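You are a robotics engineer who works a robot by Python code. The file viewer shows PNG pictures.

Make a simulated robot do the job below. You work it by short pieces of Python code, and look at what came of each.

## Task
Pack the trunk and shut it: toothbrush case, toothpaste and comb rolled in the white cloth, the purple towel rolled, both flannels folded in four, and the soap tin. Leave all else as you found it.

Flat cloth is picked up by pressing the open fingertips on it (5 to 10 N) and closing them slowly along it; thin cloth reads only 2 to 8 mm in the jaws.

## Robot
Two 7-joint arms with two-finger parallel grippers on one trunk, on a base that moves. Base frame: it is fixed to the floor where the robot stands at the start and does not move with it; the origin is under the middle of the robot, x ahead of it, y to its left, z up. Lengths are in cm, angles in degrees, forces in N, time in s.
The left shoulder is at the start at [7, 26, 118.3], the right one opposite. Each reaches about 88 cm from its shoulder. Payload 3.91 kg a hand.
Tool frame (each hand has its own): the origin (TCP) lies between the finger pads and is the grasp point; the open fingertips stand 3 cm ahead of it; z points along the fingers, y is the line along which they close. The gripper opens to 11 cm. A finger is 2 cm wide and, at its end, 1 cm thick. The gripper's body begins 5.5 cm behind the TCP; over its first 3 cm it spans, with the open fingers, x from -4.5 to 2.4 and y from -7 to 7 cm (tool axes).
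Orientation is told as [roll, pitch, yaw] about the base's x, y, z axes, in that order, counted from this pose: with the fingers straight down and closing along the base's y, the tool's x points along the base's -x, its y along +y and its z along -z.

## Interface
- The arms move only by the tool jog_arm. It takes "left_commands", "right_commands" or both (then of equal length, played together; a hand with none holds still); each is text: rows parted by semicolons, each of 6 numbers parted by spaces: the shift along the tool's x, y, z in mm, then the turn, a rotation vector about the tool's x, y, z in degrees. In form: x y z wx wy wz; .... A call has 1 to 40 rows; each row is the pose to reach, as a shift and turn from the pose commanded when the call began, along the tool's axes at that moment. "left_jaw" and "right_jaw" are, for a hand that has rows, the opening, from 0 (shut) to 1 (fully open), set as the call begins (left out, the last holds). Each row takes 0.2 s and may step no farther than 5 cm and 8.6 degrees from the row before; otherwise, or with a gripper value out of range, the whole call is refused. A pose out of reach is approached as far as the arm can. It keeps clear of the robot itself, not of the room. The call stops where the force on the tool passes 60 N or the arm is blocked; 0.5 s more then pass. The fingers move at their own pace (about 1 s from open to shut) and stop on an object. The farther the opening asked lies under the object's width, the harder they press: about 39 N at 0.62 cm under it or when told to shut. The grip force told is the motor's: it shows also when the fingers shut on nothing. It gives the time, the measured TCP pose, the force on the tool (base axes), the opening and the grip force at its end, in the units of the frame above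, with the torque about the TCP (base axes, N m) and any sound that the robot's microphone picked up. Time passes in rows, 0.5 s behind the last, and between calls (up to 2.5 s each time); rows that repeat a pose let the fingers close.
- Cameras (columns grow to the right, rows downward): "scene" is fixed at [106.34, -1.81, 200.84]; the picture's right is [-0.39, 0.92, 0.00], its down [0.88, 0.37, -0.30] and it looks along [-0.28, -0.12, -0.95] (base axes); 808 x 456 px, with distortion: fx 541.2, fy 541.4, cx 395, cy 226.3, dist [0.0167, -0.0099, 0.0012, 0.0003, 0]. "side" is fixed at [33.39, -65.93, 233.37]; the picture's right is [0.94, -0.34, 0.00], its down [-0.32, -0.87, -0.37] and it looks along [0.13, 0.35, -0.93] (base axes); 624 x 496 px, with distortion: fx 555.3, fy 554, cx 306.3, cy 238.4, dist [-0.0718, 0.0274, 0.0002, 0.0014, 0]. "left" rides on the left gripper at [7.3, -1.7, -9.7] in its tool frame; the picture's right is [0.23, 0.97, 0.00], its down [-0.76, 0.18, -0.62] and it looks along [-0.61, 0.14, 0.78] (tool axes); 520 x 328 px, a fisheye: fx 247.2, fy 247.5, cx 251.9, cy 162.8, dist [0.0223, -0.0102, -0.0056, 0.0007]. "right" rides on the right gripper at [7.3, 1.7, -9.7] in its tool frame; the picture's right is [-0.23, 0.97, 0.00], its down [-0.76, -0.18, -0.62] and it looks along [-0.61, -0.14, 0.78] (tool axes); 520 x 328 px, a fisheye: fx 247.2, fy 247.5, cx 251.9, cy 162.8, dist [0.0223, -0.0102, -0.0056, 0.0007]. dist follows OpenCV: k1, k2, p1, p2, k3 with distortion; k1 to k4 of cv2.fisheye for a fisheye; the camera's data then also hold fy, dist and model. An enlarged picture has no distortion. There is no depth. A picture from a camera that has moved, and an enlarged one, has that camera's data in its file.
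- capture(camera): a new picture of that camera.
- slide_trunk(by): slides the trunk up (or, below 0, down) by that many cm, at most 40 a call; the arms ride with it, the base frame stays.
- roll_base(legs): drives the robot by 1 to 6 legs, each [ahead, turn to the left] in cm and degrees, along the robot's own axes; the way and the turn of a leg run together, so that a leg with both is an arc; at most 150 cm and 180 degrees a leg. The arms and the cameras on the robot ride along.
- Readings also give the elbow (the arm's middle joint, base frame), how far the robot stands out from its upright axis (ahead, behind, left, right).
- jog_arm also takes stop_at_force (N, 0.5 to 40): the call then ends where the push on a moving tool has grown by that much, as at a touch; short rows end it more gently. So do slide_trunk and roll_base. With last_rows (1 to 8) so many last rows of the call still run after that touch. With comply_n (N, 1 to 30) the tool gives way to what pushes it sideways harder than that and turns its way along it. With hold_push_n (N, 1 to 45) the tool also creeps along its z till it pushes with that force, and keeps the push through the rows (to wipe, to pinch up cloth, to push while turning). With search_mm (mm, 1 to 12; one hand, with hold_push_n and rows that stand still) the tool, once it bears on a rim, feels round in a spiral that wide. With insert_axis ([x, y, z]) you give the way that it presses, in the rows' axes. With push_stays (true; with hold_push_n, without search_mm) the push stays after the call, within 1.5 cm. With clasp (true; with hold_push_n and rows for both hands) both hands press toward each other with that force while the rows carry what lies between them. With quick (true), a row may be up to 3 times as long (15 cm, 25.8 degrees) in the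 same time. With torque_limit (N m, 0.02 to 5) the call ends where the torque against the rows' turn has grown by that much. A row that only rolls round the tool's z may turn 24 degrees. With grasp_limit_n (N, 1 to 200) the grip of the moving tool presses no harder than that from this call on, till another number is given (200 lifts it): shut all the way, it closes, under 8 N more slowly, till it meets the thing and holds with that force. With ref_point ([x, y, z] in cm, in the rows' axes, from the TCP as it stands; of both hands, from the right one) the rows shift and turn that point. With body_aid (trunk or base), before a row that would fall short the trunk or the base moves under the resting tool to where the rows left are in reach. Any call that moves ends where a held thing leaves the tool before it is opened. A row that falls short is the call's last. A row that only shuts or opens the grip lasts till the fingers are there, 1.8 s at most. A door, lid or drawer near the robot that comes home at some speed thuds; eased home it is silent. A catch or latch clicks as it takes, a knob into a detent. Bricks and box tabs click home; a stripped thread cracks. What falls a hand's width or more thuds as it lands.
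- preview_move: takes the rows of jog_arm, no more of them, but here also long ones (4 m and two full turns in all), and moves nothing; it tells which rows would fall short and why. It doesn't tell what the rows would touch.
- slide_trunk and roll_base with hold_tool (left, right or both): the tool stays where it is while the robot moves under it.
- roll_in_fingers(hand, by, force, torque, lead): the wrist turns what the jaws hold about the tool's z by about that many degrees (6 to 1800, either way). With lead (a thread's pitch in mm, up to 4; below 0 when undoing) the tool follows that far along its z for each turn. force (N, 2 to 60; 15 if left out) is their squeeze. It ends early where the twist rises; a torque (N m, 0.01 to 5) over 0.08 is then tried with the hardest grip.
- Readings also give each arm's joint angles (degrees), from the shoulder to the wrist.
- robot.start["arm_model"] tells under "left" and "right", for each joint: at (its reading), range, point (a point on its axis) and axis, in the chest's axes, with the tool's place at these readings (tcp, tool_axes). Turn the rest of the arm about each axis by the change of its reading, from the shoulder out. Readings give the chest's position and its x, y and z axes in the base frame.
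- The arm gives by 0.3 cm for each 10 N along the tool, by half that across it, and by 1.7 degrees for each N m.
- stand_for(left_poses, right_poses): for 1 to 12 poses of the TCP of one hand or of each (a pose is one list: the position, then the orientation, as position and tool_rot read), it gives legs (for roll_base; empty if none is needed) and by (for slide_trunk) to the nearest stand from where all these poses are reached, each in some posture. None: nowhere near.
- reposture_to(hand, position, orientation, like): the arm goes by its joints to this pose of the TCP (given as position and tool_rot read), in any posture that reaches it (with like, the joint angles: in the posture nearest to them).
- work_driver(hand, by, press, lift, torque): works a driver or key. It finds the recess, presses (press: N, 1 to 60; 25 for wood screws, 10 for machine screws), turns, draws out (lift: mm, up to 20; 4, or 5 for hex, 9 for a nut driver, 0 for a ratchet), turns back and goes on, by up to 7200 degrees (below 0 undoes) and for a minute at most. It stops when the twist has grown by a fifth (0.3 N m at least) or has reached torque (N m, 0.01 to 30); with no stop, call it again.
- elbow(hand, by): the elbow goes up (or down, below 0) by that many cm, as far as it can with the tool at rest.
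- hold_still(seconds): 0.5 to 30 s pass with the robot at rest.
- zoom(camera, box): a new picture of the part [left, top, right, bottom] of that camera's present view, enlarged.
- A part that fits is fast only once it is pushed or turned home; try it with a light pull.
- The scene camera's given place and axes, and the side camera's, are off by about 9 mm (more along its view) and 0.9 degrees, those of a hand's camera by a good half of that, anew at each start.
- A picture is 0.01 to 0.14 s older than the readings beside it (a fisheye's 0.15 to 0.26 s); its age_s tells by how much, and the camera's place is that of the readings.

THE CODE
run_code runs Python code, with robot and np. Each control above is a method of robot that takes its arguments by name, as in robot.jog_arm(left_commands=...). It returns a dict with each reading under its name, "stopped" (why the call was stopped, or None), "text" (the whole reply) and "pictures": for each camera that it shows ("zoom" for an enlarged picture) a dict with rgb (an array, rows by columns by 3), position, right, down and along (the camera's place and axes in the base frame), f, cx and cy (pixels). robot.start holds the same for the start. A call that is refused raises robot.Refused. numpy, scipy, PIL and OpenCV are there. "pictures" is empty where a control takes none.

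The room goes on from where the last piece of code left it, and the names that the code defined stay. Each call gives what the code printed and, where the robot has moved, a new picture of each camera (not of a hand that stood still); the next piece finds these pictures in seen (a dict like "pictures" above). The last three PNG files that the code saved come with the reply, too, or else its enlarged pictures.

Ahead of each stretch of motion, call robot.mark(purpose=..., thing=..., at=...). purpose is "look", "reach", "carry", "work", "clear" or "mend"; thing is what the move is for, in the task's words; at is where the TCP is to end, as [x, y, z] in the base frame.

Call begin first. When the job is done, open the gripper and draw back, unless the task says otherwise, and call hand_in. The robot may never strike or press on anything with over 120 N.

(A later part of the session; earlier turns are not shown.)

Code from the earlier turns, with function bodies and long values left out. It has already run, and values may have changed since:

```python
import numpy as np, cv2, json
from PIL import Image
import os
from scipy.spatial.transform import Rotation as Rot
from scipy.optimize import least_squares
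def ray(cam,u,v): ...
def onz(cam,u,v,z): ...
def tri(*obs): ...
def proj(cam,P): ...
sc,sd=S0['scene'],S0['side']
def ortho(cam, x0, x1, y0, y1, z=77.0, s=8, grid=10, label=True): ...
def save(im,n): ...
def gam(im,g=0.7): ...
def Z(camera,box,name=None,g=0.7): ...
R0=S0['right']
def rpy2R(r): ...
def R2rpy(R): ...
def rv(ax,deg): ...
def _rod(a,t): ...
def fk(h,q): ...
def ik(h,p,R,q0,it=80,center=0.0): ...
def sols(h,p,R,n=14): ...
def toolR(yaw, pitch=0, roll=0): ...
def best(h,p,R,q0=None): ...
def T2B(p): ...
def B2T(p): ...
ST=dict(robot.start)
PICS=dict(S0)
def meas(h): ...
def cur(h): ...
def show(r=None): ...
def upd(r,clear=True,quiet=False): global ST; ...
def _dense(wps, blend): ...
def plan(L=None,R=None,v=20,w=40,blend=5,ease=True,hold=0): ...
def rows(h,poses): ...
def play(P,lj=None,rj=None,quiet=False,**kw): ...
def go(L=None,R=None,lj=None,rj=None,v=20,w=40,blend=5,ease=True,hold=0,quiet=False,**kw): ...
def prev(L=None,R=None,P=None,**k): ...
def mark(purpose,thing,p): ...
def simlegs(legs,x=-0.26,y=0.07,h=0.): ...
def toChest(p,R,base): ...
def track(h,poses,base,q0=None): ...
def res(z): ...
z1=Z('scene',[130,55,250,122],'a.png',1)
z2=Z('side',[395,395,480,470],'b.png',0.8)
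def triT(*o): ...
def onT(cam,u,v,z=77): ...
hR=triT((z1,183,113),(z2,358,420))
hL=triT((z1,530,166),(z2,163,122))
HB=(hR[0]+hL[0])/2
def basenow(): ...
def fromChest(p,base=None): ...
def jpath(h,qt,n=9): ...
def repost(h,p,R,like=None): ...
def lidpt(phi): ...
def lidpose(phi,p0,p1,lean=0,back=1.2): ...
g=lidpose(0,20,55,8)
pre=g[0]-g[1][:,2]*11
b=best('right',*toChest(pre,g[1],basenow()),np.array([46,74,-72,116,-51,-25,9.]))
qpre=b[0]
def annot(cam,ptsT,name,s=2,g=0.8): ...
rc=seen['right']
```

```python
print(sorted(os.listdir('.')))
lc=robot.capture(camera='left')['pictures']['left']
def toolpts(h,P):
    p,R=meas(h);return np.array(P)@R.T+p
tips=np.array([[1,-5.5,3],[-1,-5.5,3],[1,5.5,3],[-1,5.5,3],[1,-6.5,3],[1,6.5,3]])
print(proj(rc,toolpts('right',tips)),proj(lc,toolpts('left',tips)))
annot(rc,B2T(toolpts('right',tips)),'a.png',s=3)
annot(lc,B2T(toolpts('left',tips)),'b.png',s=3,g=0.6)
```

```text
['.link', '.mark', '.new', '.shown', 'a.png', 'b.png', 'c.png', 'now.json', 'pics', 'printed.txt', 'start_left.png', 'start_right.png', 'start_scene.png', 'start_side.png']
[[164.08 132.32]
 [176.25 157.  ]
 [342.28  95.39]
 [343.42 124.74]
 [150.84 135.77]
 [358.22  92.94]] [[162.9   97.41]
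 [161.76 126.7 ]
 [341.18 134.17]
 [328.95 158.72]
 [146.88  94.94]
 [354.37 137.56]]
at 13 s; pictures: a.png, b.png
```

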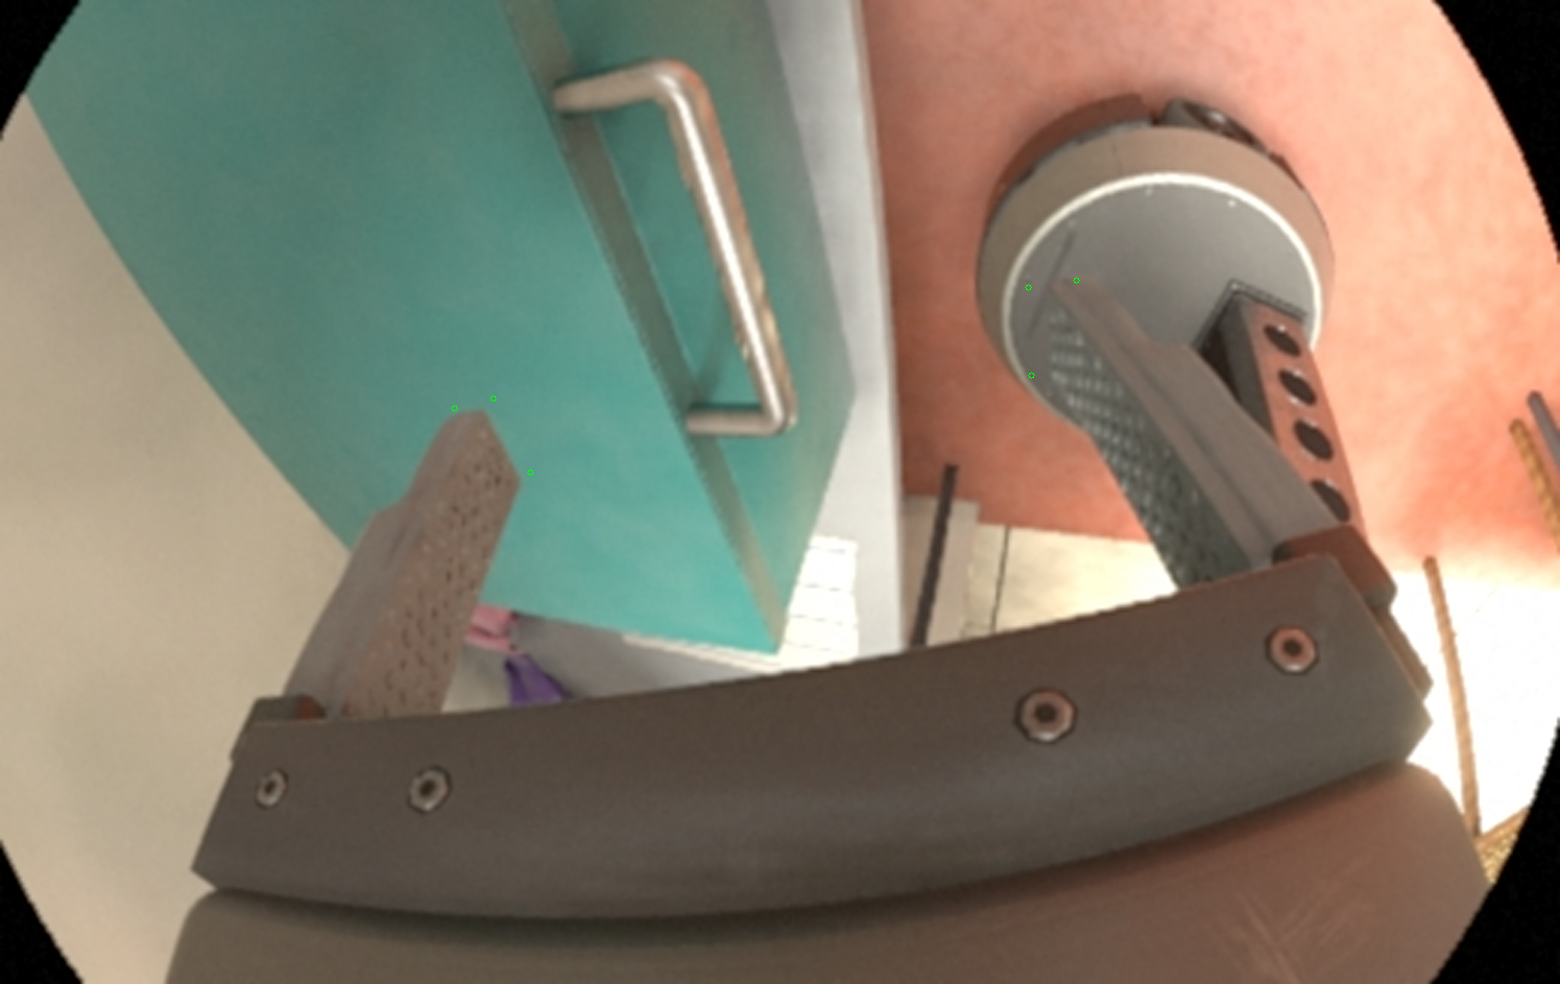

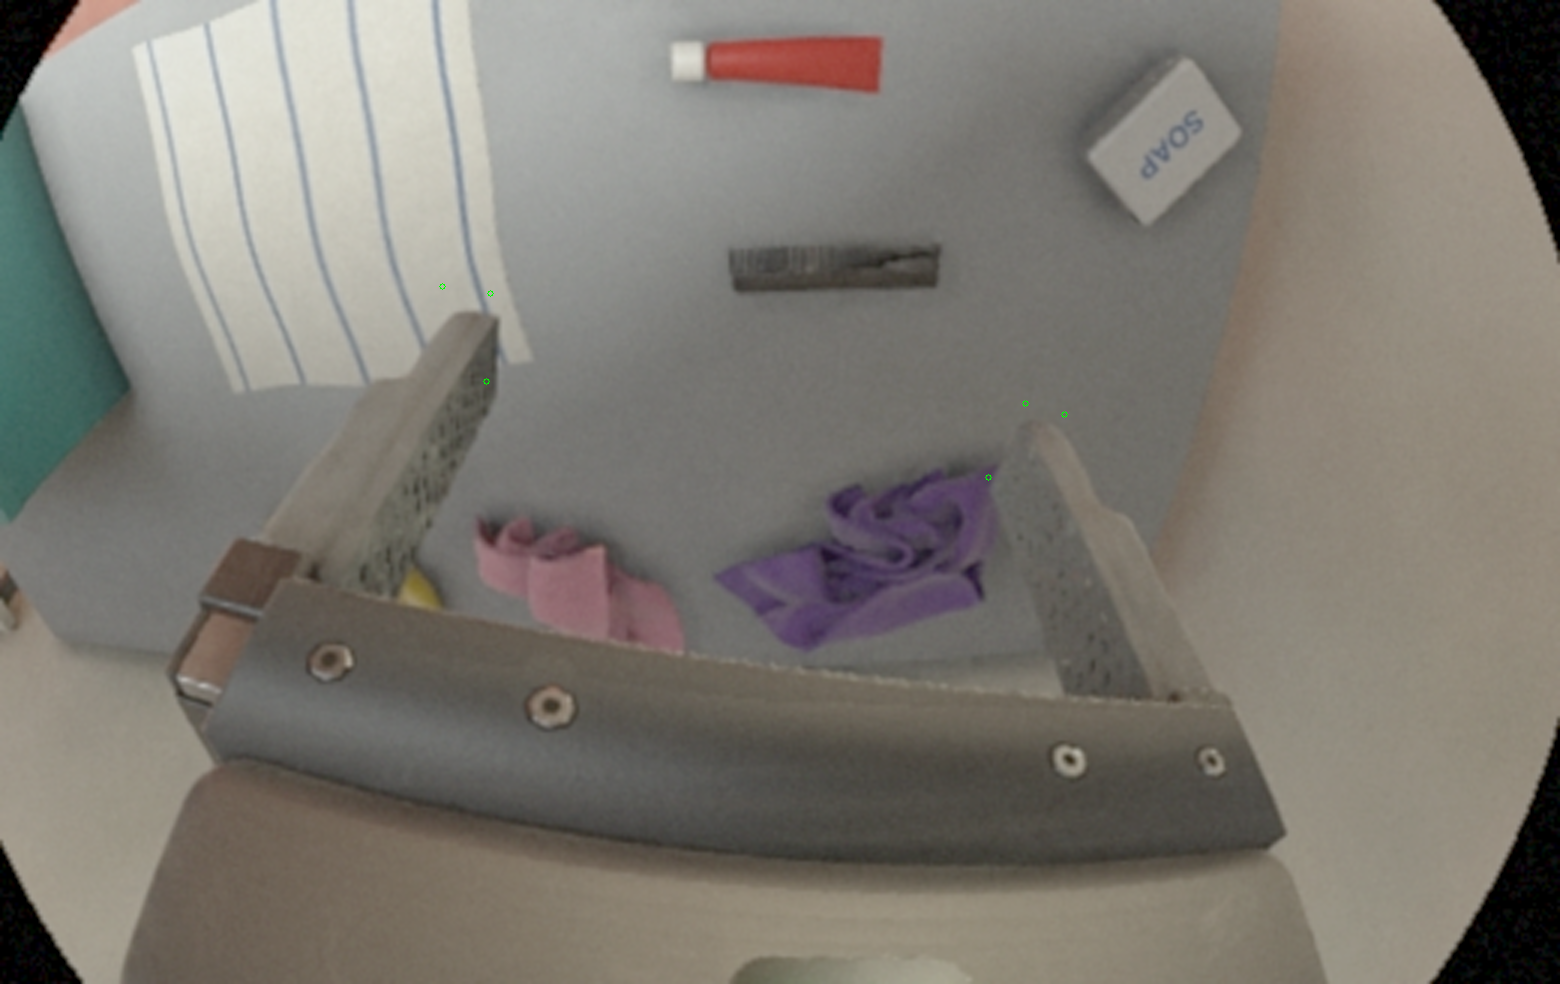

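```python
fs=sorted(os.listdir('pics'));print(fs)
for f in fs:
    if 'right' in f: print(f,Image.open('pics/'+f).info)
```

```text
['000_left.json', '000_left.png', '000_right.json', '000_right.png', '000_scene.json', '000_scene.png', '000_side.json', '000_side.png', '001_left.json', '001_left.png', '001_right.json', '001_right.png', '001_scene.json', '001_scene.png', '001_side.json', '001_side.png', '002_zoom.json', '002_zoom.png', '003_zoom.json', '003_zoom.png', '004_zoom.json', '004_zoom.png', '005_zoom.json', '005_zoom.png', '006_zoom.json', '006_zoom.png', '007_zoom.json', '007_zoom.png', '010_left.json', '010_left.png', '010_right.json', '010_right.png', '010_scene.json', '010_scene.png', '010_side.json', '010_side.png', '011_zoom.json', '011_zoom.png', '012_zoom.json', '012_zoom.png', '013_zoom.json', '013_zoom.png', '015_left.json', '015_left.png', '015_right.json', '015_right.png', '015_scene.json', '015_scene.png', '015_side.json', '015_side.png', '024_left.json', '024_left.png', '024_right.json', '024_right.png', '024_scene.json', '024_scene.png', '024_side.json', '024_side.png', '027_left.json', '027_left.png', '027_right.json', '027_right.png', '027_scene.json', '027_scene.png', '027_side.json', '027_side.png', '028_left.json', '028_left.png']
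Traceback (most recent call last):
  File "code19", line 4, in <module>
    if 'right' in f: print(f,Image.open('pics/'+f).info)
                             ~~~~~~~~~~^^^^^^^^^^^
PIL.UnidentifiedImageError: cannot identify image file 'pics/000_right.json'
at 13 s; pictures: none, as the robot has not moved
```

```python
def loadpic(n):
    d=json.load(open(f'pics/{n}.json'));d={k:(np.array(v) if isinstance(v,list) else v) for k,v in d.items()};d['rgb']=np.array(Image.open(f'pics/{n}.png').convert('RGB'));return d
r10=loadpic('010_right');print({k:v for k,v in r10.items() if k!='rgb'})
save(cv2.resize(r10['rgb'],None,fx=3,fy=3,interpolation=cv2.INTER_CUBIC)[:780],'a.png')
```

```text
{'position': array([ 64.19, -22.24, 128.  ]), 'right': array([0.36, 0.93, 0.  ]), 'down': array([ 0.73, -0.28,  0.62]), 'along': array([ 0.58, -0.22, -0.78]), 'f': 247.2, 'cx': 251.9, 'cy': 162.8, 'fy': 247.5, 'dist': array([ 0.02, -0.01, -0.01,  0.  ]), 'model': 'fisheye', 'age_s': 0.184}
at 13 s; pictures: a.png
```

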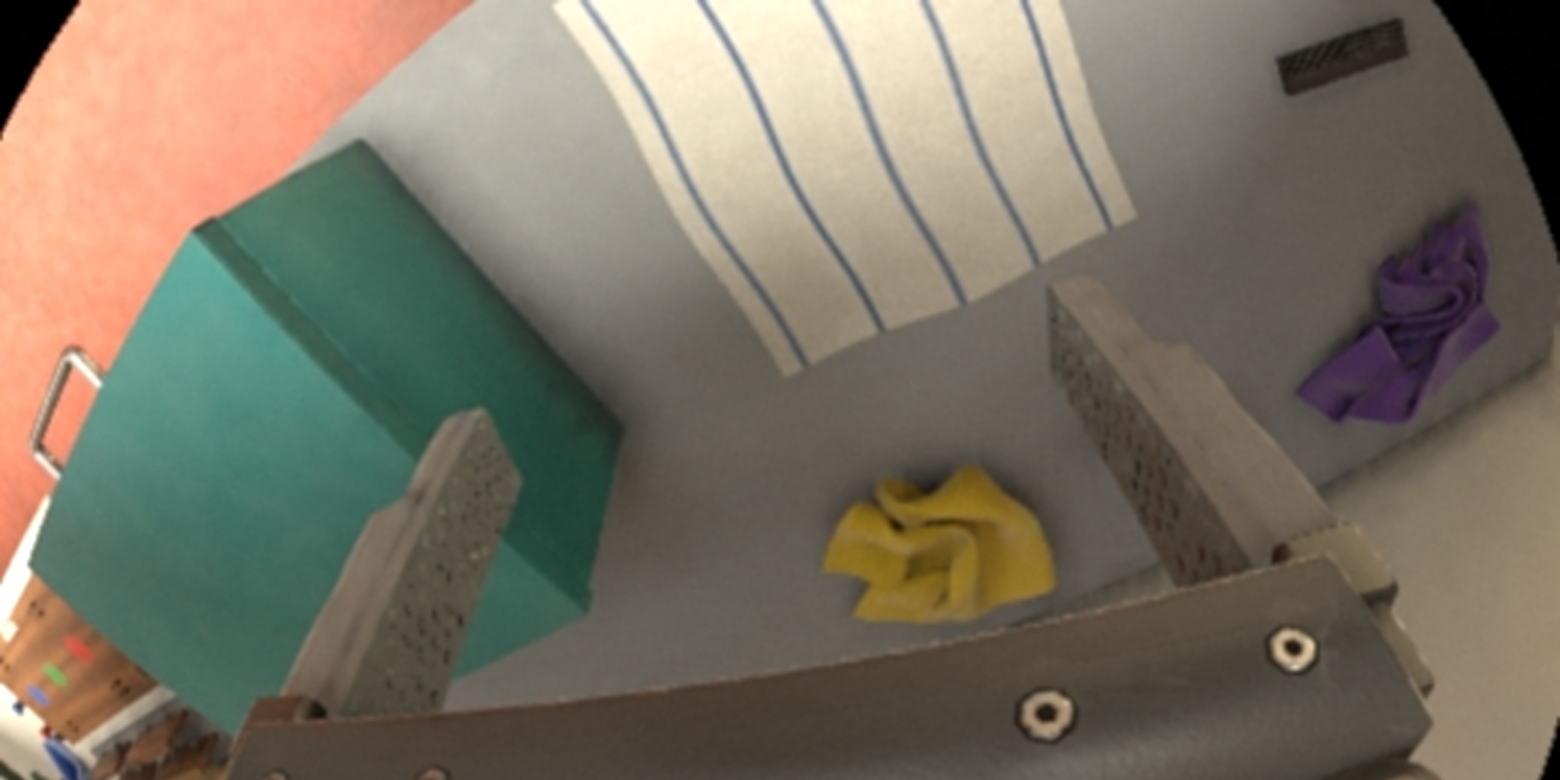

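```python
def sp(s,d): return {k:((v[0]+.5)/s-.5,(v[1]+.5)/s-.5) for k,v in d.items()}
OBS=[('scene',sc,sp(2,dict(cNR=(695,328),cNL=(918,386),cFL=(851,629),cFR=(612,561),tNL=(1359,470),lNL=(543,207),lFL=(471,470),lFR=(61,395),lNR=(168,142),pN=(1104,512),pF=(1097,539),kNR=(995,603),kFR=(990,627),kNL=(1118,636),kFL=(1113,661),y1=(476,775),y2=(500,711),u1=(906,863))),0.7),
('side',sd,sp(2,dict(cNR=(711,625),cNL=(620,465),cFL=(796,385),cFR=(893,537),tNL=(456,218),lNL=(778,707),lFL=(970,580),lFR=(1192,868),pN=(601,314),pF=(622,307),kNR=(706,328),kFR=(722,320),kNL=(664,262),kFL=(681,254),y1=(1061,496),y2=(1023,516),u1=(875,270))),0.7),
('scene',z1,dict(hR=(183,113),hL=(530,166)),4),('side',z2,dict(hR=(358,420),hL=(163,122)),4),
('right',R0,sp(2,dict(cNL=(399,311),cNR=(162,399))),0.7),
('right',r10,sp(3,dict(cNR=(553,6),cFR=(784,377),cFL=(1137,215),lNL=(193,233),lFL=(587,611),lNR=(29,566),hL=(71,354),hR=(38,449),kNR=(1276,58),kFR=(1288,96),kNL=(1402,18),kFL=(1408,53),y1=(853,615),y2=(823,568),u1=(1297,391))),0.7),
('left',lc,sp(3,dict(cNR=(134,47),cFR=(235,393),cFL=(533,361),pN=(882,38),pF=(879,93),kNR=(728,249),kFR=(734,293),kNL=(941,244),kFL=(938,286),u1=(714,577))),0.7),
('right',rc,sp(3,dict(hR=(676,82),hL=(780,418),lNL=(775,653),cNR=(857,540))),1.0)]
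TIPO={'right':(rc,meas('right'),(np.array([(483,409),(521,482),(1047,287),(1051,372)])+.5)/3-.5),'left':(lc,meas('left'),(np.array([(498,316),(495,398),(1030,421),(990,492)])+.5)/3-.5)}
CN=['scene','side','left','right'];COR={k:np.zeros(6) for k in CN}
def fix(cam,name,c=None):
    c=COR[name] if c is None else c
    A=np.stack([cam['right'],cam['down'],cam['along']],1);A2=A@Rot.from_rotvec(np.radians(c[3:])).as_matrix()
    d=dict(cam);d['position']=np.array(cam['position'])+A@c[:3];d['right'],d['down'],d['along']=A2.T;return d
EXTRA=[];TABLEZ=[]
def bundle():
    names=sorted({k for o in OBS for k in o[2]})
    P0=np.array([tri(*[(o[1],*o[2][k]) for o in OBS if k in o[2]])[0] for k in names])
    def unpack(x): return {n:x[6*i:6*i+6] for i,n in enumerate(CN)},x[24:28],dict(zip(names,x[28:].reshape(-1,3)))
    def f(x):
        C,e,P=unpack(x);r=[]
        for n in CN:
            s=(0.9,0.9) if n in('scene','side') else (0.4,0.45);r+=list(C[n][:3]/s[0])+list(C[n][3:]/s[1])
        for n,cam,d,sg in OBS:
            r+=list(((proj(fix(cam,n,C[n]),[P[k] for k in d])-np.array(list(d.values())))/sg).ravel())
        for h,(cam,(p,R),uv) in TIPO.items():
            tp=np.array([[1,-e[2],e[3]],[-1,-e[2],e[3]],[1,e[2],e[3]],[-1,e[2],e[3]]])@R.T+p
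            r+=list(((proj(fix(cam,h,C[h]),tp)-uv)/1.0).ravel())
        for n,cam,Pw,uv,sg in EXTRA: r+=list(((proj(fix(cam,n,C[n]),Pw)-np.array(uv))/sg).ravel())
        r+=[(P[k][2]-e[0]-0.1)/0.1 for k in('cNR','cNL','cFL','cFR')]+[(P['tNL'][2]-e[0])/0.2]+[(P[k][2]-e[0]-0.25)/0.2 for k in('kNR','kFR','kNL','kFL')]
        r+=[(P[k][2]-e[1])/0.1 for k in('lNL','lFL','lFR','lNR')]+[(P['hL'][2]-P['hR'][2])/0.1,(e[2]-5.5)/0.1,(e[3]-3)/0.1]+[(e[0]-z)/0.05 for z in TABLEZ]
        return np.array(r)
    s=least_squares(f,np.r_[np.zeros(24),77,96.6,5.5,3,P0.ravel()],loss='soft_l1',f_scale=2)
    C,e,P=unpack(s.x);COR.update(C);print('rms',np.sqrt(np.mean(f(s.x)**2)),e)
    for n in CN:print(n,C[n])
    return {k:B2T(v) for k,v in P.items()},e
PT,e=bundle()
for k,v in PT.items():print(k,v)
```

```text
rms 0.555212864361245 [79.83 98.79  5.6   3.02]
scene [-0.18 -0.51 -0.44  0.15  0.09 -0.72]
side [-0.08 -0.4  -0.29  0.13  0.05 -0.46]
left [-0.1  -0.33 -0.42 -0.01 -0.18  0.27]
right [-0.   -0.19  0.6   0.05 -0.44  0.76]
cFL [ 33.54 -53.32  79.92]
cFR [ 33.61 -81.56  79.94]
cNL [  3.24 -52.96  79.91]
cNR [  3.32 -81.05  79.92]
hL [   0.03 -112.29   97.98]
hR [   1.06 -123.95   97.92]
kFL [ 29.01 -24.53  80.11]
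kFR [ 29.11 -38.38  80.14]
kNL [ 26.04 -24.5   80.06]
kNR [ 26.13 -38.52  80.01]
lFL [ 31.71 -94.15  98.79]
lFR [  35.5  -136.06   98.78]
lNL [  2.12 -96.94  98.8 ]
lNR [   5.8  -138.66   98.8 ]
pF [ 15.91 -28.93  80.17]
pN [ 12.47 -28.72  80.12]
tNL [-0.72 -1.02 79.88]
u1 [ 55.55 -41.59  80.27]
y1 [ 59.55 -87.88  80.25]
y2 [ 52.62 -87.8   80.02]
at 13 s; pictures: none, as the robot has not moved
```

```python
ZT=79.8
QB=rv([0,0,1],5.1);HB=(PT['hL']+PT['hR'])/2;HINGE=HB+QB@[33.3,0,-0.7]
g=lidpose(0,20,55,8);print(HB,g[0])
mark('reach','trunk lid handle',g[0])
go(R=[(g[0]-g[1][:,2]*3.2,g[1])],rj=2.7,v=8,quiet=True)
r=go(R=[g],v=4,stop_at_force=8)
```

```text
[   0.54 -118.12   97.95] [   0.15 -118.32   99.07]
t 16.8 stopped None | base [-30.13 -66.49] -7.4 chest z 138.22
  l [ 17.28 -36.28 116.53] z [ 0.  0. -1.] x [-0.97  0.26  0.  ] F [0.35 0.36 0.  ] w 11.0 g 0.1 q [-39 125  27 131 -60   9 153] el [  7. -18. 154.]
  r [   0.18 -118.31   99.  ] z [ 0.33  0.17 -0.93] x [ 0.14 -0.98 -0.13] F [-0.09  0.11  0.1 ] w 2.66 g 0.1 q [ 40  74 -59 112 -56 -13   5] el [ -30. -130.  129.]
  >> right joints allow a turn about the tool's z of: [170.0, -170.0]
at 17 s; pictures: scene, right, side
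```

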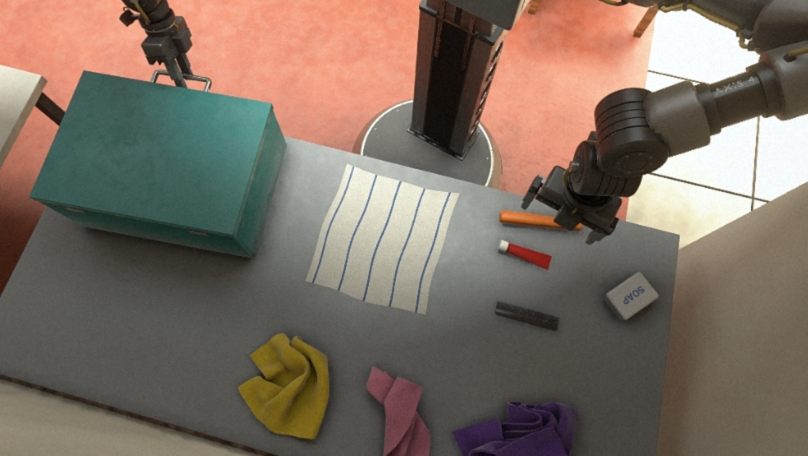

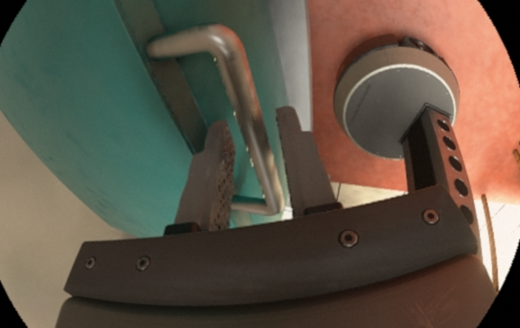

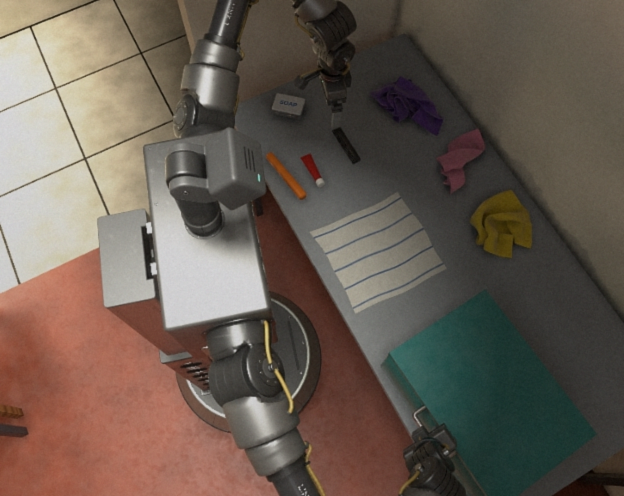

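```python
rc2=seen['right'];print(proj(fix(rc2,'right'),T2B([PT['hR'],PT['hL']])))
OBS.append(('right',rc2,dict(hR=(222,39),hL=(276,207)),1.5))
def grip(lj=None,rj=None,n=1,**kw):
    P={}
    if lj is not None:P['left']=[cur('left')]*n
    if rj is not None:P['right']=[cur('right')]*n
    return play(P,lj,rj,**kw)
mark('work','trunk lid',lidpose(100,20,55,8)[0])
grip(rj=0,grasp_limit_n=25)
r=go(R=[lidpose(ph,20,55,8) for ph in range(5,46,5)],v=10,blend=1)
```

```text
[[218.81  37.5 ]
 [274.7  208.42]]
t 17.9 stopped None | base [-30.14 -66.49] -7.4 chest z 138.22
  l [ 17.26 -36.3  116.55] z [ 0.  0. -1.] x [-0.97  0.26  0.  ] F [0.04 0.3  0.  ] w 11.0 g 0.0 q [-39 125  27 131 -60   9 153] el [  7. -18. 154.]
  r [   0.04 -118.34   98.92] z [ 0.32  0.17 -0.93] x [ 0.14 -0.98 -0.13] F [-2.11  0.08  0.3 ] w 1.18 g 23.3 q [ 40  74 -59 112 -56 -13   5] el [ -30. -130.  129.]
  >> right joints allow a turn about the tool's z of: [170.0, -170.0]
t 21.3 stopped None | base [-30.13 -66.49] -7.4 chest z 138.22
  l [ 17.26 -36.28 116.54] z [ 0.  0. -1.] x [-0.97  0.26  0.  ] F [ 0.05  0.4  -0.1 ] w 11.0 g 0.0 q [-39 125  27 131 -60   9 153] el [  7. -18. 154.]
  r [   9.91 -117.45  122.18] z [ 0.62  0.2  -0.76] x [ 0.18 -0.98 -0.11] F [-1.64 -0.19 -0.6 ] w 1.18 g 23.9 q [ 62  72 -43 118 -72  -4  18] el [ -27. -131.  134.]
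  >> right joints allow a turn about the tool's z of: [150.0, -190.0]
at 21 s; pictures: scene, right, side
```

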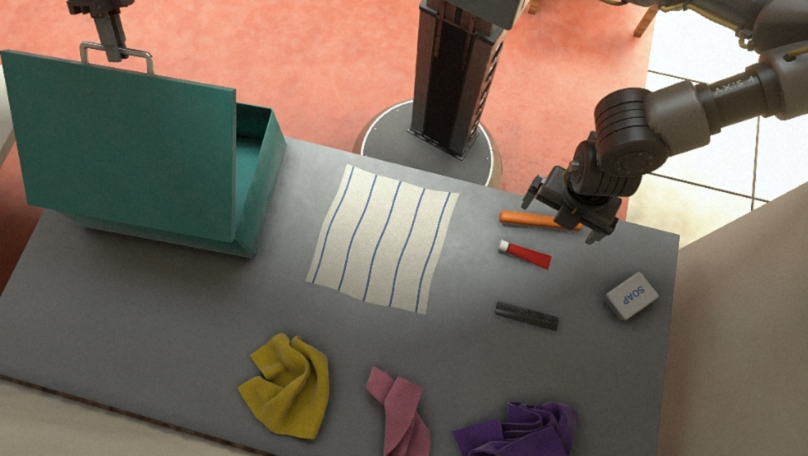

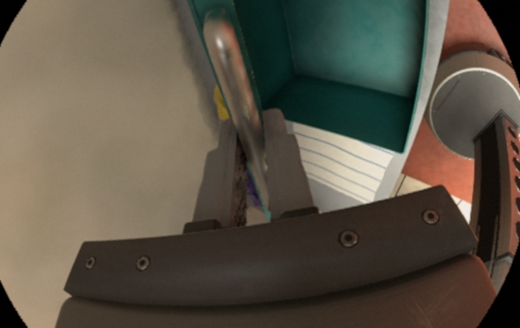

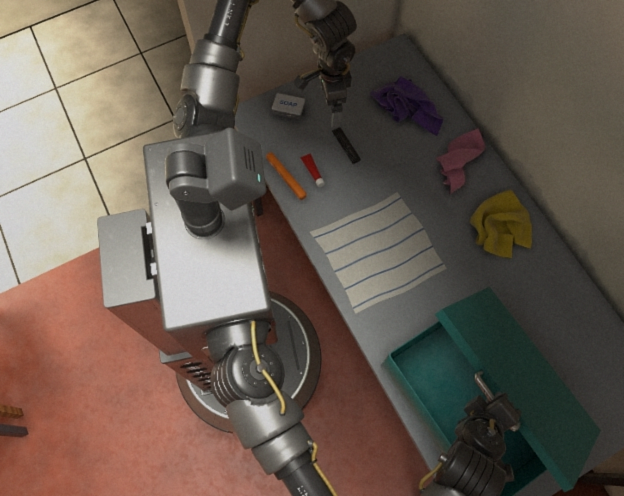

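```python
go(R=[lidpose(ph,20,55,8) for ph in range(50,91,5)],v=12,blend=1)
r=go(R=[lidpose(ph,20,55,8) for ph in range(92,113,2)],v=3,blend=0.3,ease=False,stop_at_force=4)
def lidphi():
    p,R=cur('right');d=QB.T@(p+R[:,2]*1.2-HINGE);return np.degrees(np.arctan2(d[2],-d[0]))-1.2
print(lidphi())
```

```text
t 24.2 stopped None | base [-30.13 -66.49] -7.4 chest z 138.27
  l [ 17.33 -36.26 116.5 ] z [ 0.  0. -1.] x [-0.97  0.26  0.  ] F [-0.41 -0.05 -0.5 ] w 11.0 g 0.0 q [-39 125  27 131 -60   9 153] el [  7. -18. 154.]
  r [  33.45 -115.34  131.15] z [ 0.79  0.21 -0.57] x [ 0.19 -0.98 -0.08] F [-0.44  0.46 -1.8 ] w 1.18 g 23.5 q [ 81  43 -51  77 -64 -12  -2] el [  -8. -124.  136.]
  >> right joints allow a turn about the tool's z of: [190.0, -190.0]
t 28.4 stopped stopped in row 16 (right hand): the force on the tool changed by as much as was asked; the commanded pose now lies on the row's line, as far along as the tool got | base [-30.13 -66.49] -7.4 chest z 138.28
  l [ 17.31 -36.24 116.51] z [ 0.  0. -1.] x [-0.97  0.26  0.  ] F [-0.36  0.35 -0.4 ] w 11.0 g 0.0 q [-39 125  27 131 -60   9 153] el [  7. -18. 154.]
  r [  41.65 -114.61  129.93] z [ 0.8   0.21 -0.57] x [ 0.2  -0.98 -0.08] F [-0.17  1.03 -3.  ] w 1.18 g 23.3 q [ 86  30 -57  51 -57  -8 -16] el [  -2. -118.  137.]
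  >> right joints allow a turn about the tool's z of: [360.0, -210.0] | stopped in row 16 (right hand): the force on the tool changed by as much as was asked; the commanded pose now lies on the row's line, as far along as the tool got
104.39300072707985
at 28 s; pictures: scene, right, side
```

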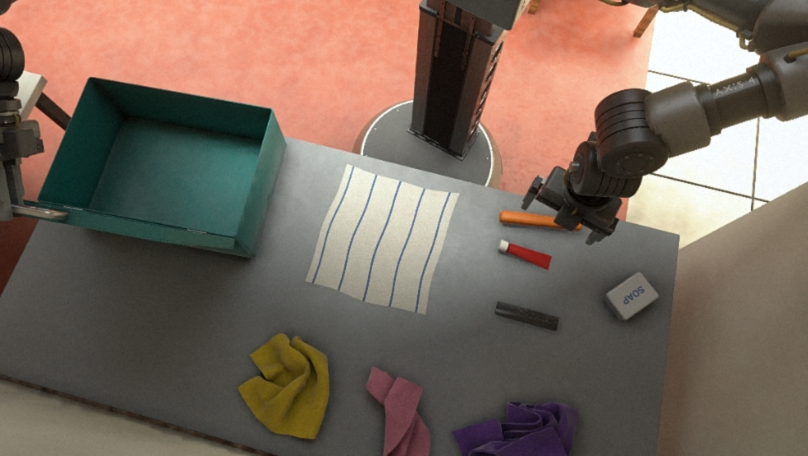

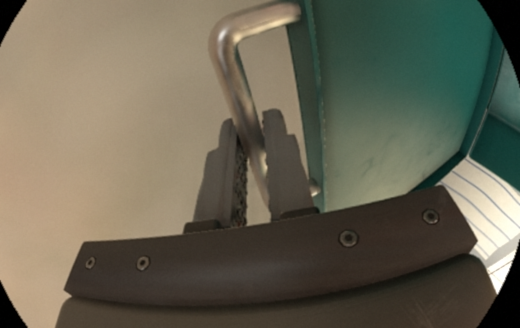

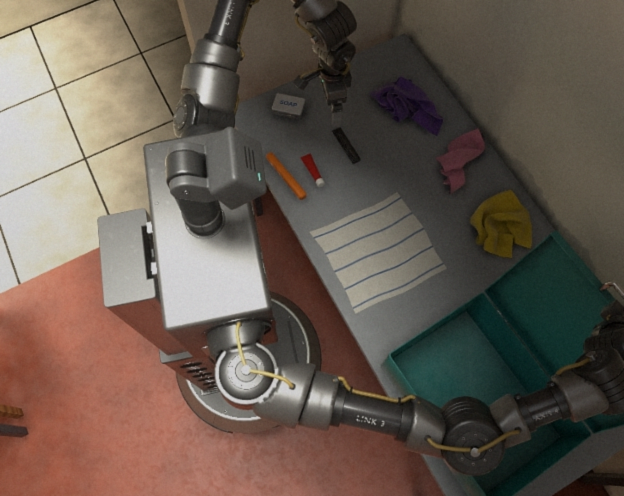

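```python
LIDOPEN=cur('right');QLID=np.array(ST['right_joint angles']);LIDBASE=basenow()
b0=basenow();b1=(b0[0],b0[1],0,b0[3]-8)
def preturn(p,R,b0,b1):
    pc,Rc=toChest(p,R,b1);return fromChest(pc,b0),rv([0,0,1],b0[2])@Rc
tgt=preturn([4,-86,102],toolR(90,0),b0,b1);print(tgt)
p,R=cur('right')
path=[(p-R[:,2]*7,R),([22,-108,122],QB@toolR(85,30)),tgt]
prev(R=path,blend=8)
b=best('left',*toChest([27.6,-31.5,102],toolR(-90,0),(b0[0],b0[1],0,b0[3])));print(b)
```

```text
(array([ -2.25, -94.07, 110.  ]), array([[-0.26, -0.97,  0.  ],
       [-0.97,  0.26,  0.  ],
       [ 0.  ,  0.  , -1.  ]]))
preview 16 rows: every row is in reach
(array([  87.06,   37.44, -106.  ,   78.25,  -72.11,    1.29,   41.34]), np.float64(11.892364577479597), array([38.75, 46.63, -2.47]))
at 28 s; pictures: scene, side
```

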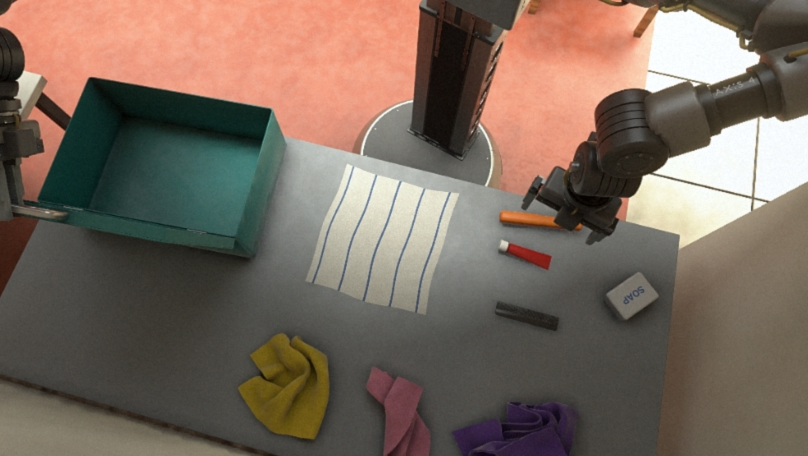

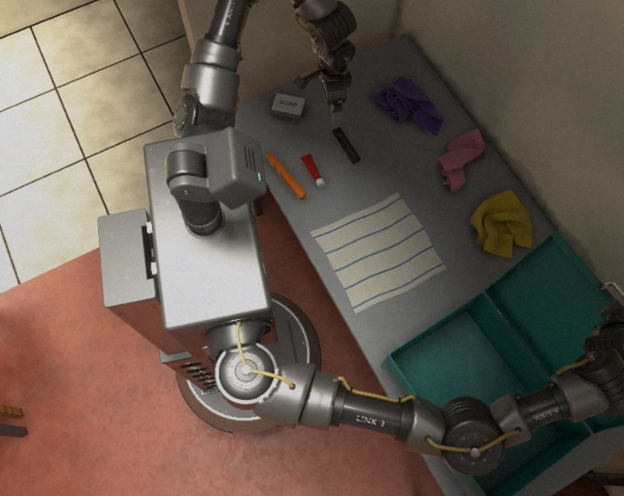

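```python
mark('clear','trunk lid',tgt[0])
grip(rj=2.5,quiet=True)
go(R=path,blend=8,quiet=True)
mark('reach','comb',[27.6,-31.5,ZT+3])
tl=preturn([27.6,-31.5,94],toolR(-90,0),b0,b1)
jpath('left',b[0],7)
repost('left',*tl,b[0])
upd(robot.roll_base(legs=[[0,15]]),quiet=True)
upd(robot.slide_trunk(by=-8));
```

```text
0.0 tcp [ 17.2 -36.1 116.6] z [ 0.  0. -1.] elbow [  7. -18. 154.] wrist [ 17. -36. 136.]
0.17 tcp [ 18.6 -26.2 115.3] z [ 0.08 -0.07 -0.99] elbow [ -1. -10. 150.] wrist [ 17. -25. 134.]
0.33 tcp [ 18.  -23.2 108.9] z [ 0.07 -0.21 -0.98] elbow [ -4.  -7. 141.] wrist [ 17. -19. 127.]
0.5 tcp [ 18.8 -27.8 101.3] z [ 0.01 -0.35 -0.94] elbow [ -2.  -8. 132.] wrist [ 19. -21. 119.]
0.67 tcp [ 21.7 -36.7  96.5] z [-0.09 -0.39 -0.92] elbow [  5. -14. 127.] wrist [ 23. -29. 114.]
0.83 tcp [ 26.5 -44.4  96.4] z [-0.14 -0.27 -0.95] elbow [ 13. -22. 128.] wrist [ 29. -39. 115.]
1.0 tcp [ 34.6 -47.5 102. ] z [ 0. -0. -1.] elbow [ 19. -31. 136.] wrist [ 35. -47. 121.]
t 37.3 stopped None | base [-30.13 -66.49] -7.4 chest z 138.29
  l [ 34.6  -47.45 102.02] z [-0.  0. -1.] x [0.26 0.97 0.  ] F [-0.05  0.41 -0.4 ] w 11.0 g 0.1 q [  89   38 -110   79  -70    3   43] el [ 20. -31. 137.]
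  r [ -2.31 -94.35 109.99] z [-0.   -0.01 -1.  ] x [-0.25 -0.97  0.01] F [ 0.16 -0.32  0.1 ] w 2.47 g 0.1 q [ 105   26 -116  143  -68   -7  112] el [  -0. -116.  146.]
t 40.6 stopped None | base [-30.07 -66.11] 7.4 chest z 130.27
  l [ 27.48 -31.31  94.02] z [ 0.  0. -1.] x [-0.01  1.    0.  ] F [ 0.15  0.38 -0.6 ] w 11.0 g 0.1 q [  89   38 -110   79  -70    3   43] el [  9. -20. 129.]
  r [  4.02 -86.09 102.12] z [ 0.   -0.01 -1.  ] x [ 0.01 -1.    0.01] F [ 0.31  0.06 -0.1 ] w 2.47 g 0.1 q [ 105   26 -116  143  -68   -7  112] el [  11. -106.  138.]
at 41 s; pictures: scene, right, left, side
```

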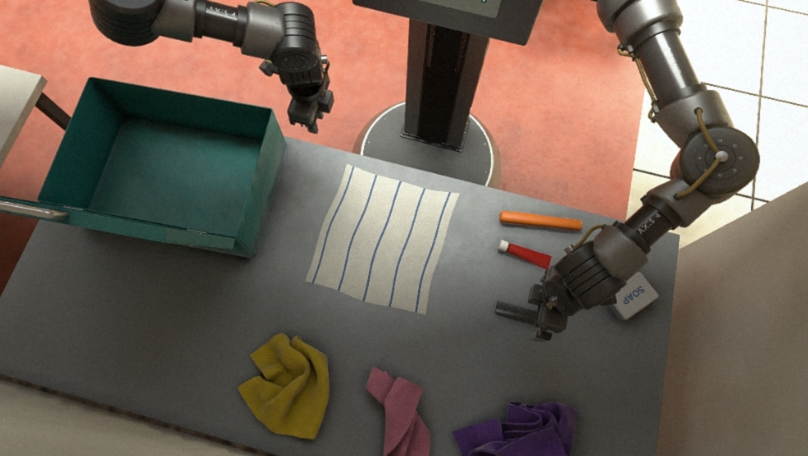

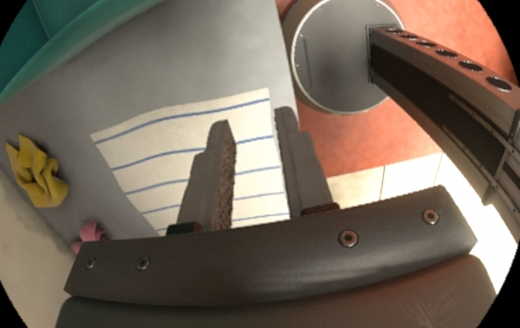

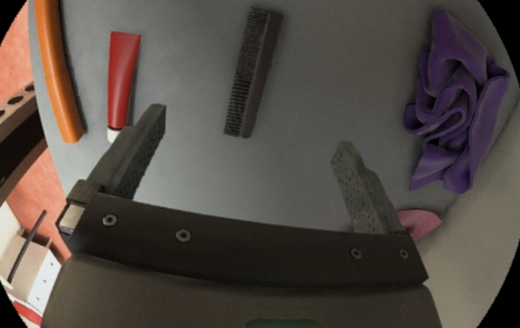

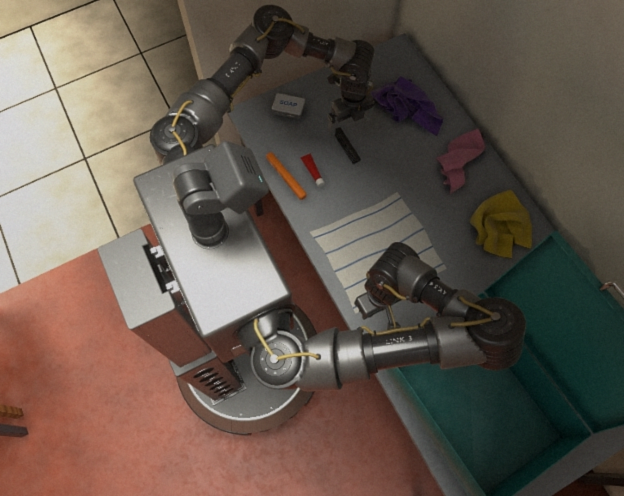

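```python
l3=seen['left'];r3=seen['right']
annot(fix(l3,'left'),[PT[k] for k in('kNR','kFR','kNL','kFL','pN','pF','u1')],'a.png',s=3,g=0.6)
print(proj(fix(r3,'right'),T2B([PT['cNR'],PT['cFR']])))
save(gam(ortho(fix(l3,'left'),45,90,-2,32,z=ZT+0.3,s=18,grid=5),0.7),'b.png') if False else None
```

```text
[[266.6   87.36]
 [ 90.17 134.03]]
at 41 s; pictures: a.png
```

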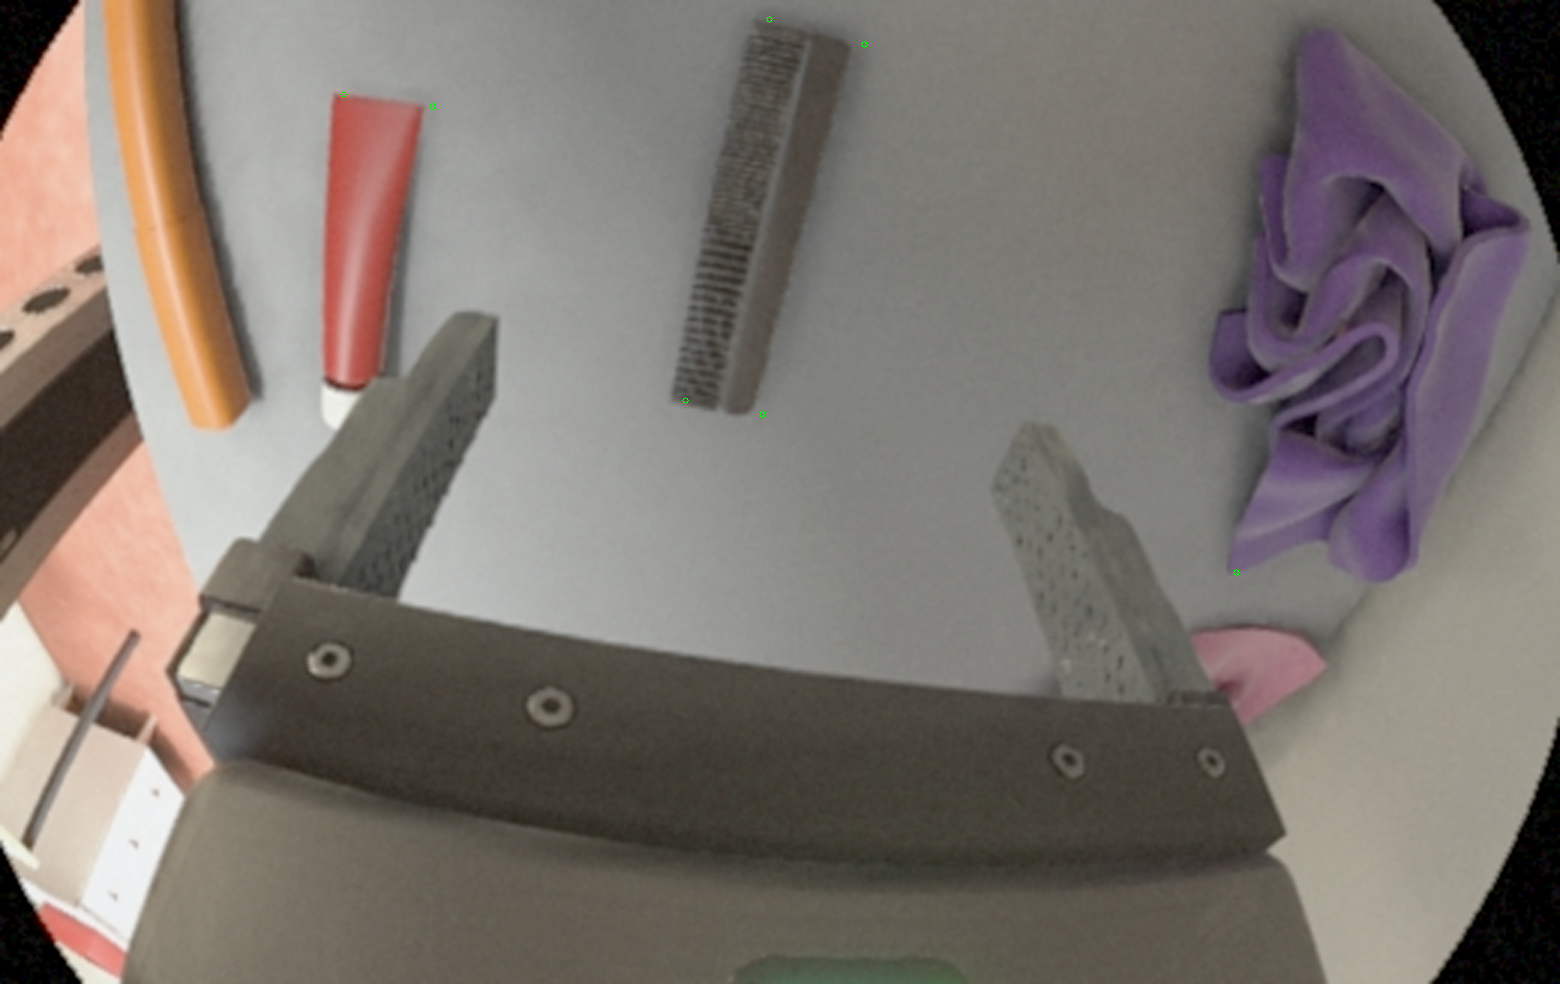

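```python
OBS.append(('left',l3,sp(3,dict(kNL=(753,18),kFL=(853,42),kNR=(671,402),kFR=(750,414),pN=(334,94),pF=(424,105),u1=(1229,571))),0.7))
OBS.append(('right',r3,dict(cNR=(268.5,87.5),cFR=(90,134.5)),1.0))
PT,e=bundle();ZT=e[0]
for k,v in PT.items():print(k,v,end='; ')
def top(cam,name,u0,u1,v0,v1,z=None,s=10,grid=5,g=0.7):
    cam=fix(cam,name);z=ZT if z is None else z
    H=int((u1-u0)*s);W=int((v1-v0)*s)
    vv,uu=np.meshgrid(v1-(np.arange(W)+.5)/s,u1-(np.arange(H)+.5)/s)
    P=T2B(np.stack([uu.ravel(),vv.ravel(),np.full(uu.size,z)],1))
    uv=proj(cam,P).astype(np.float32).reshape(H,W,2)
    im=gam(cv2.remap(np.ascontiguousarray(cam['rgb']),uv[...,0],uv[...,1],cv2.INTER_CUBIC),g)
    if grid:
        ov=im.copy();us=np.arange(np.ceil(u0/grid)*grid,u1,grid);vs=np.arange(np.ceil(v0/grid)*grid,v1,grid)
        for x in us: r=int((u1-x)*s);cv2.line(ov,(0,r),(W,r),(0,255,255),1)
        for y in vs: c=int((v1-y)*s);cv2.line(ov,(c,0),(c,H),(0,255,255),1)
        im=cv2.addWeighted(ov,0.22,im,0.78,0)
        for x in us: cv2.putText(im,f'{x:g}',(2,int((u1-x)*s)-2),0,0.4,(255,255,0),1)
        for y in vs: cv2.putText(im,f'{y:g}',(int((v1-y)*s)+2,11),0,0.4,(255,255,0),1)
    return im
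save(np.hstack([top(sc,'scene',-2,36,-48,0,z=ZT+1.3,s=14),top(l3,'left',-2,36,-48,0,z=ZT+1.3,s=14)]),'a.png')
```

```text
rms 0.6034402173745798 [79.95 98.81  5.66  3.05]
scene [-0.1  -0.64 -0.5   0.2   0.11 -0.96]
side [ 0.09 -0.26 -0.51  0.15 -0.09 -0.64]
left [-0.12 -0.23 -0.58  0.36  0.01  0.16]
right [-0.05 -0.14  0.45  0.24 -0.34  0.61]
cFL [ 33.26 -53.18  80.04]; cFR [ 33.45 -81.45  80.05]; cNL [  3.04 -52.9   80.05]; cNR [  3.15 -81.06  80.01]; hL [  -0.03 -112.38   97.98]; hR [   1.03 -123.99   97.93]; kFL [ 28.65 -24.39  80.23]; kFR [ 28.72 -38.28  80.29]; kNL [ 25.59 -24.41  80.24]; kNR [ 25.72 -38.45  80.23]; lFL [ 31.62 -94.06  98.82]; lFR [  35.57 -135.95   98.79]; lNL [  2.03 -97.01  98.82]; lNR [   5.87 -138.68   98.83]; pF [ 15.55 -28.81  80.21]; pN [ 12.1  -28.64  80.25]; tNL [-1.23 -0.98 80.01]; u1 [ 55.22 -41.38  80.26]; y1 [ 59.41 -87.66  80.23]; y2 [ 52.49 -87.6   80.01];
at 41 s; pictures: a.png
```

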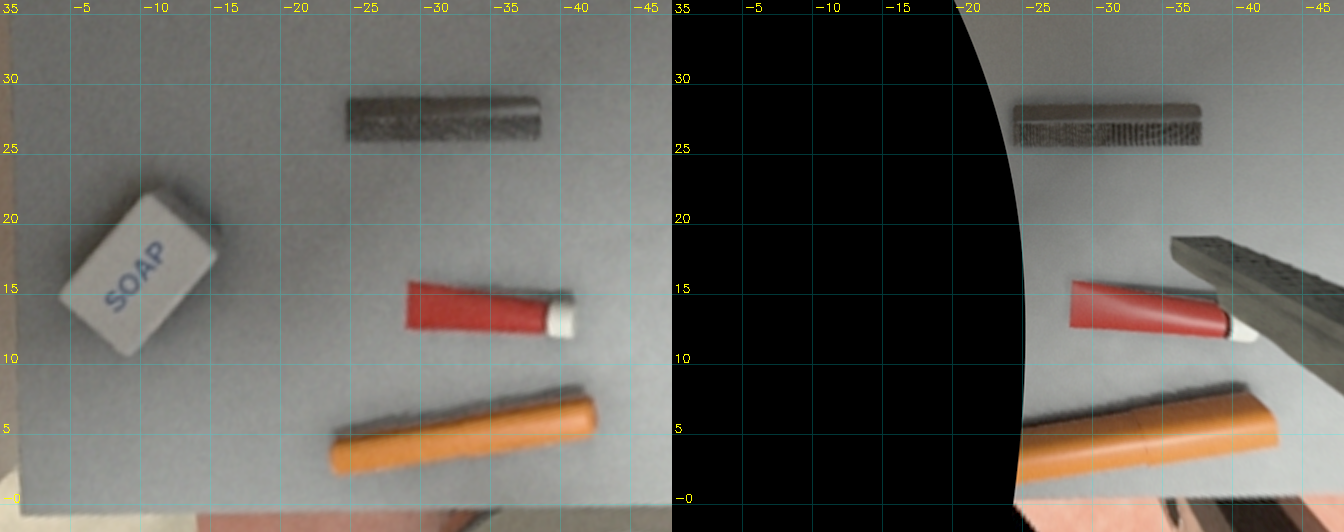

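```python
RL=toolR(-90,0);RR=toolR(90,0)
mark('reach','comb',[27.15,-31.4,ZT+3])
go(L=[([27.15,-31.4,ZT+3.9],RL)],lj=4.6,v=12,quiet=True)
r=go(L=[([27.15,-31.4,ZT+2.3],RL)],v=1.2,ease=False,stop_at_force=3)
```

```text
t 44.0 stopped stopped in row 6 (left hand): the force on the tool changed by as much as was asked; the commanded pose now lies on the row's line, as far along as the tool got | base [-30.07 -66.11] 7.4 chest z 130.27
  l [ 27.21 -31.34  83.  ] z [-0.  0. -1.] x [0. 1. 0.] F [0.31 0.06 0.  ] w 4.6 g 0.3 q [  77   33 -111   67  -60    0   36] el [  9. -22. 121.]
  r [  4.05 -86.09 102.06] z [ 0.   -0.01 -1.  ] x [ 0.01 -1.    0.01] F [-0.34 -0.26  0.2 ] w 2.47 g 0.0 q [ 105   26 -116  143  -68   -7  112] el [  11. -106.  138.]
  >> left joints allow a turn about the tool's z of: [220.0, -150.0] | stopped in row 6 (left hand): the force on the tool changed by as much as was asked; the commanded pose now lies on the row's line, as far along as the tool got
at 44 s; pictures: scene, left, side
```

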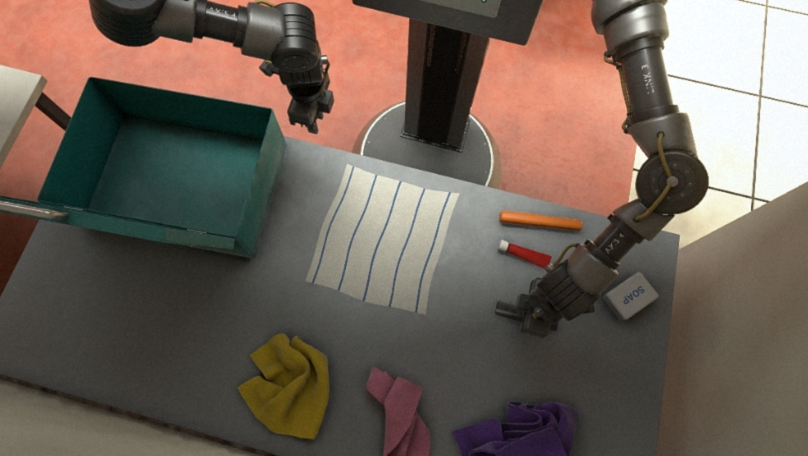

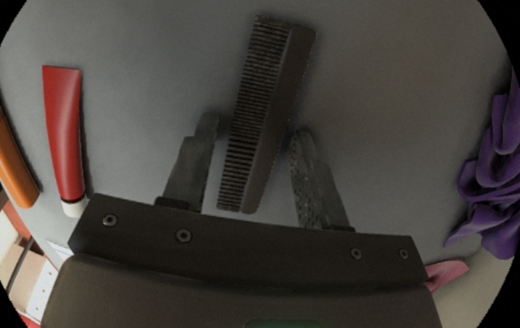

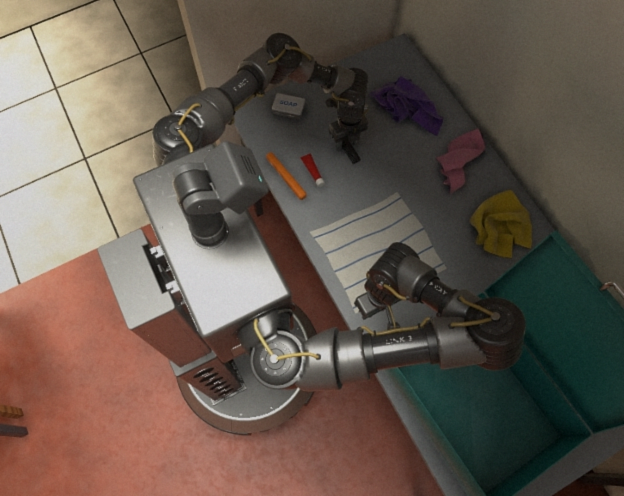

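```python
ZT=80.0;TABLEZ.append(80.0)
play({'left':[(np.array([27.18,-31.35,83.06]),RL)]*1},lj=0,grasp_limit_n=15,quiet=True)
grip(lj=0,quiet=True);print(ST['left_grip_width'],ST['left_finger_force'])
mark('carry','comb',[17.2,-67.2,83.3])
r=go(L=[([27.1,-32,89],RL),([17.2,-66,89],RL),([17.2,-67.2,83.35],RL)],v=18,blend=5)
```

```text
3.12 13.7
t 49.0 stopped None | base [-30.07 -66.11] 7.4 chest z 130.24
  l [ 17.2  -67.29  83.3 ] z [ 0.01  0.   -1.  ] x [0. 1. 0.] F [-0.21  0.73 -0.2 ] w 3.12 g 13.5 q [  74   -5 -110   73  -68  -10   79] el [ 13. -46. 119.]
  r [  4.06 -86.11 102.05] z [ 0.   -0.01 -1.  ] x [ 0.01 -1.    0.01] F [ 0.47 -0.26  0.5 ] w 2.47 g 0.1 q [ 105   26 -116  143  -68   -7  112] el [  11. -106.  138.]
  >> left joints allow a turn about the tool's z of: [270.0, -100.0]
at 49 s; pictures: scene, left, side
```

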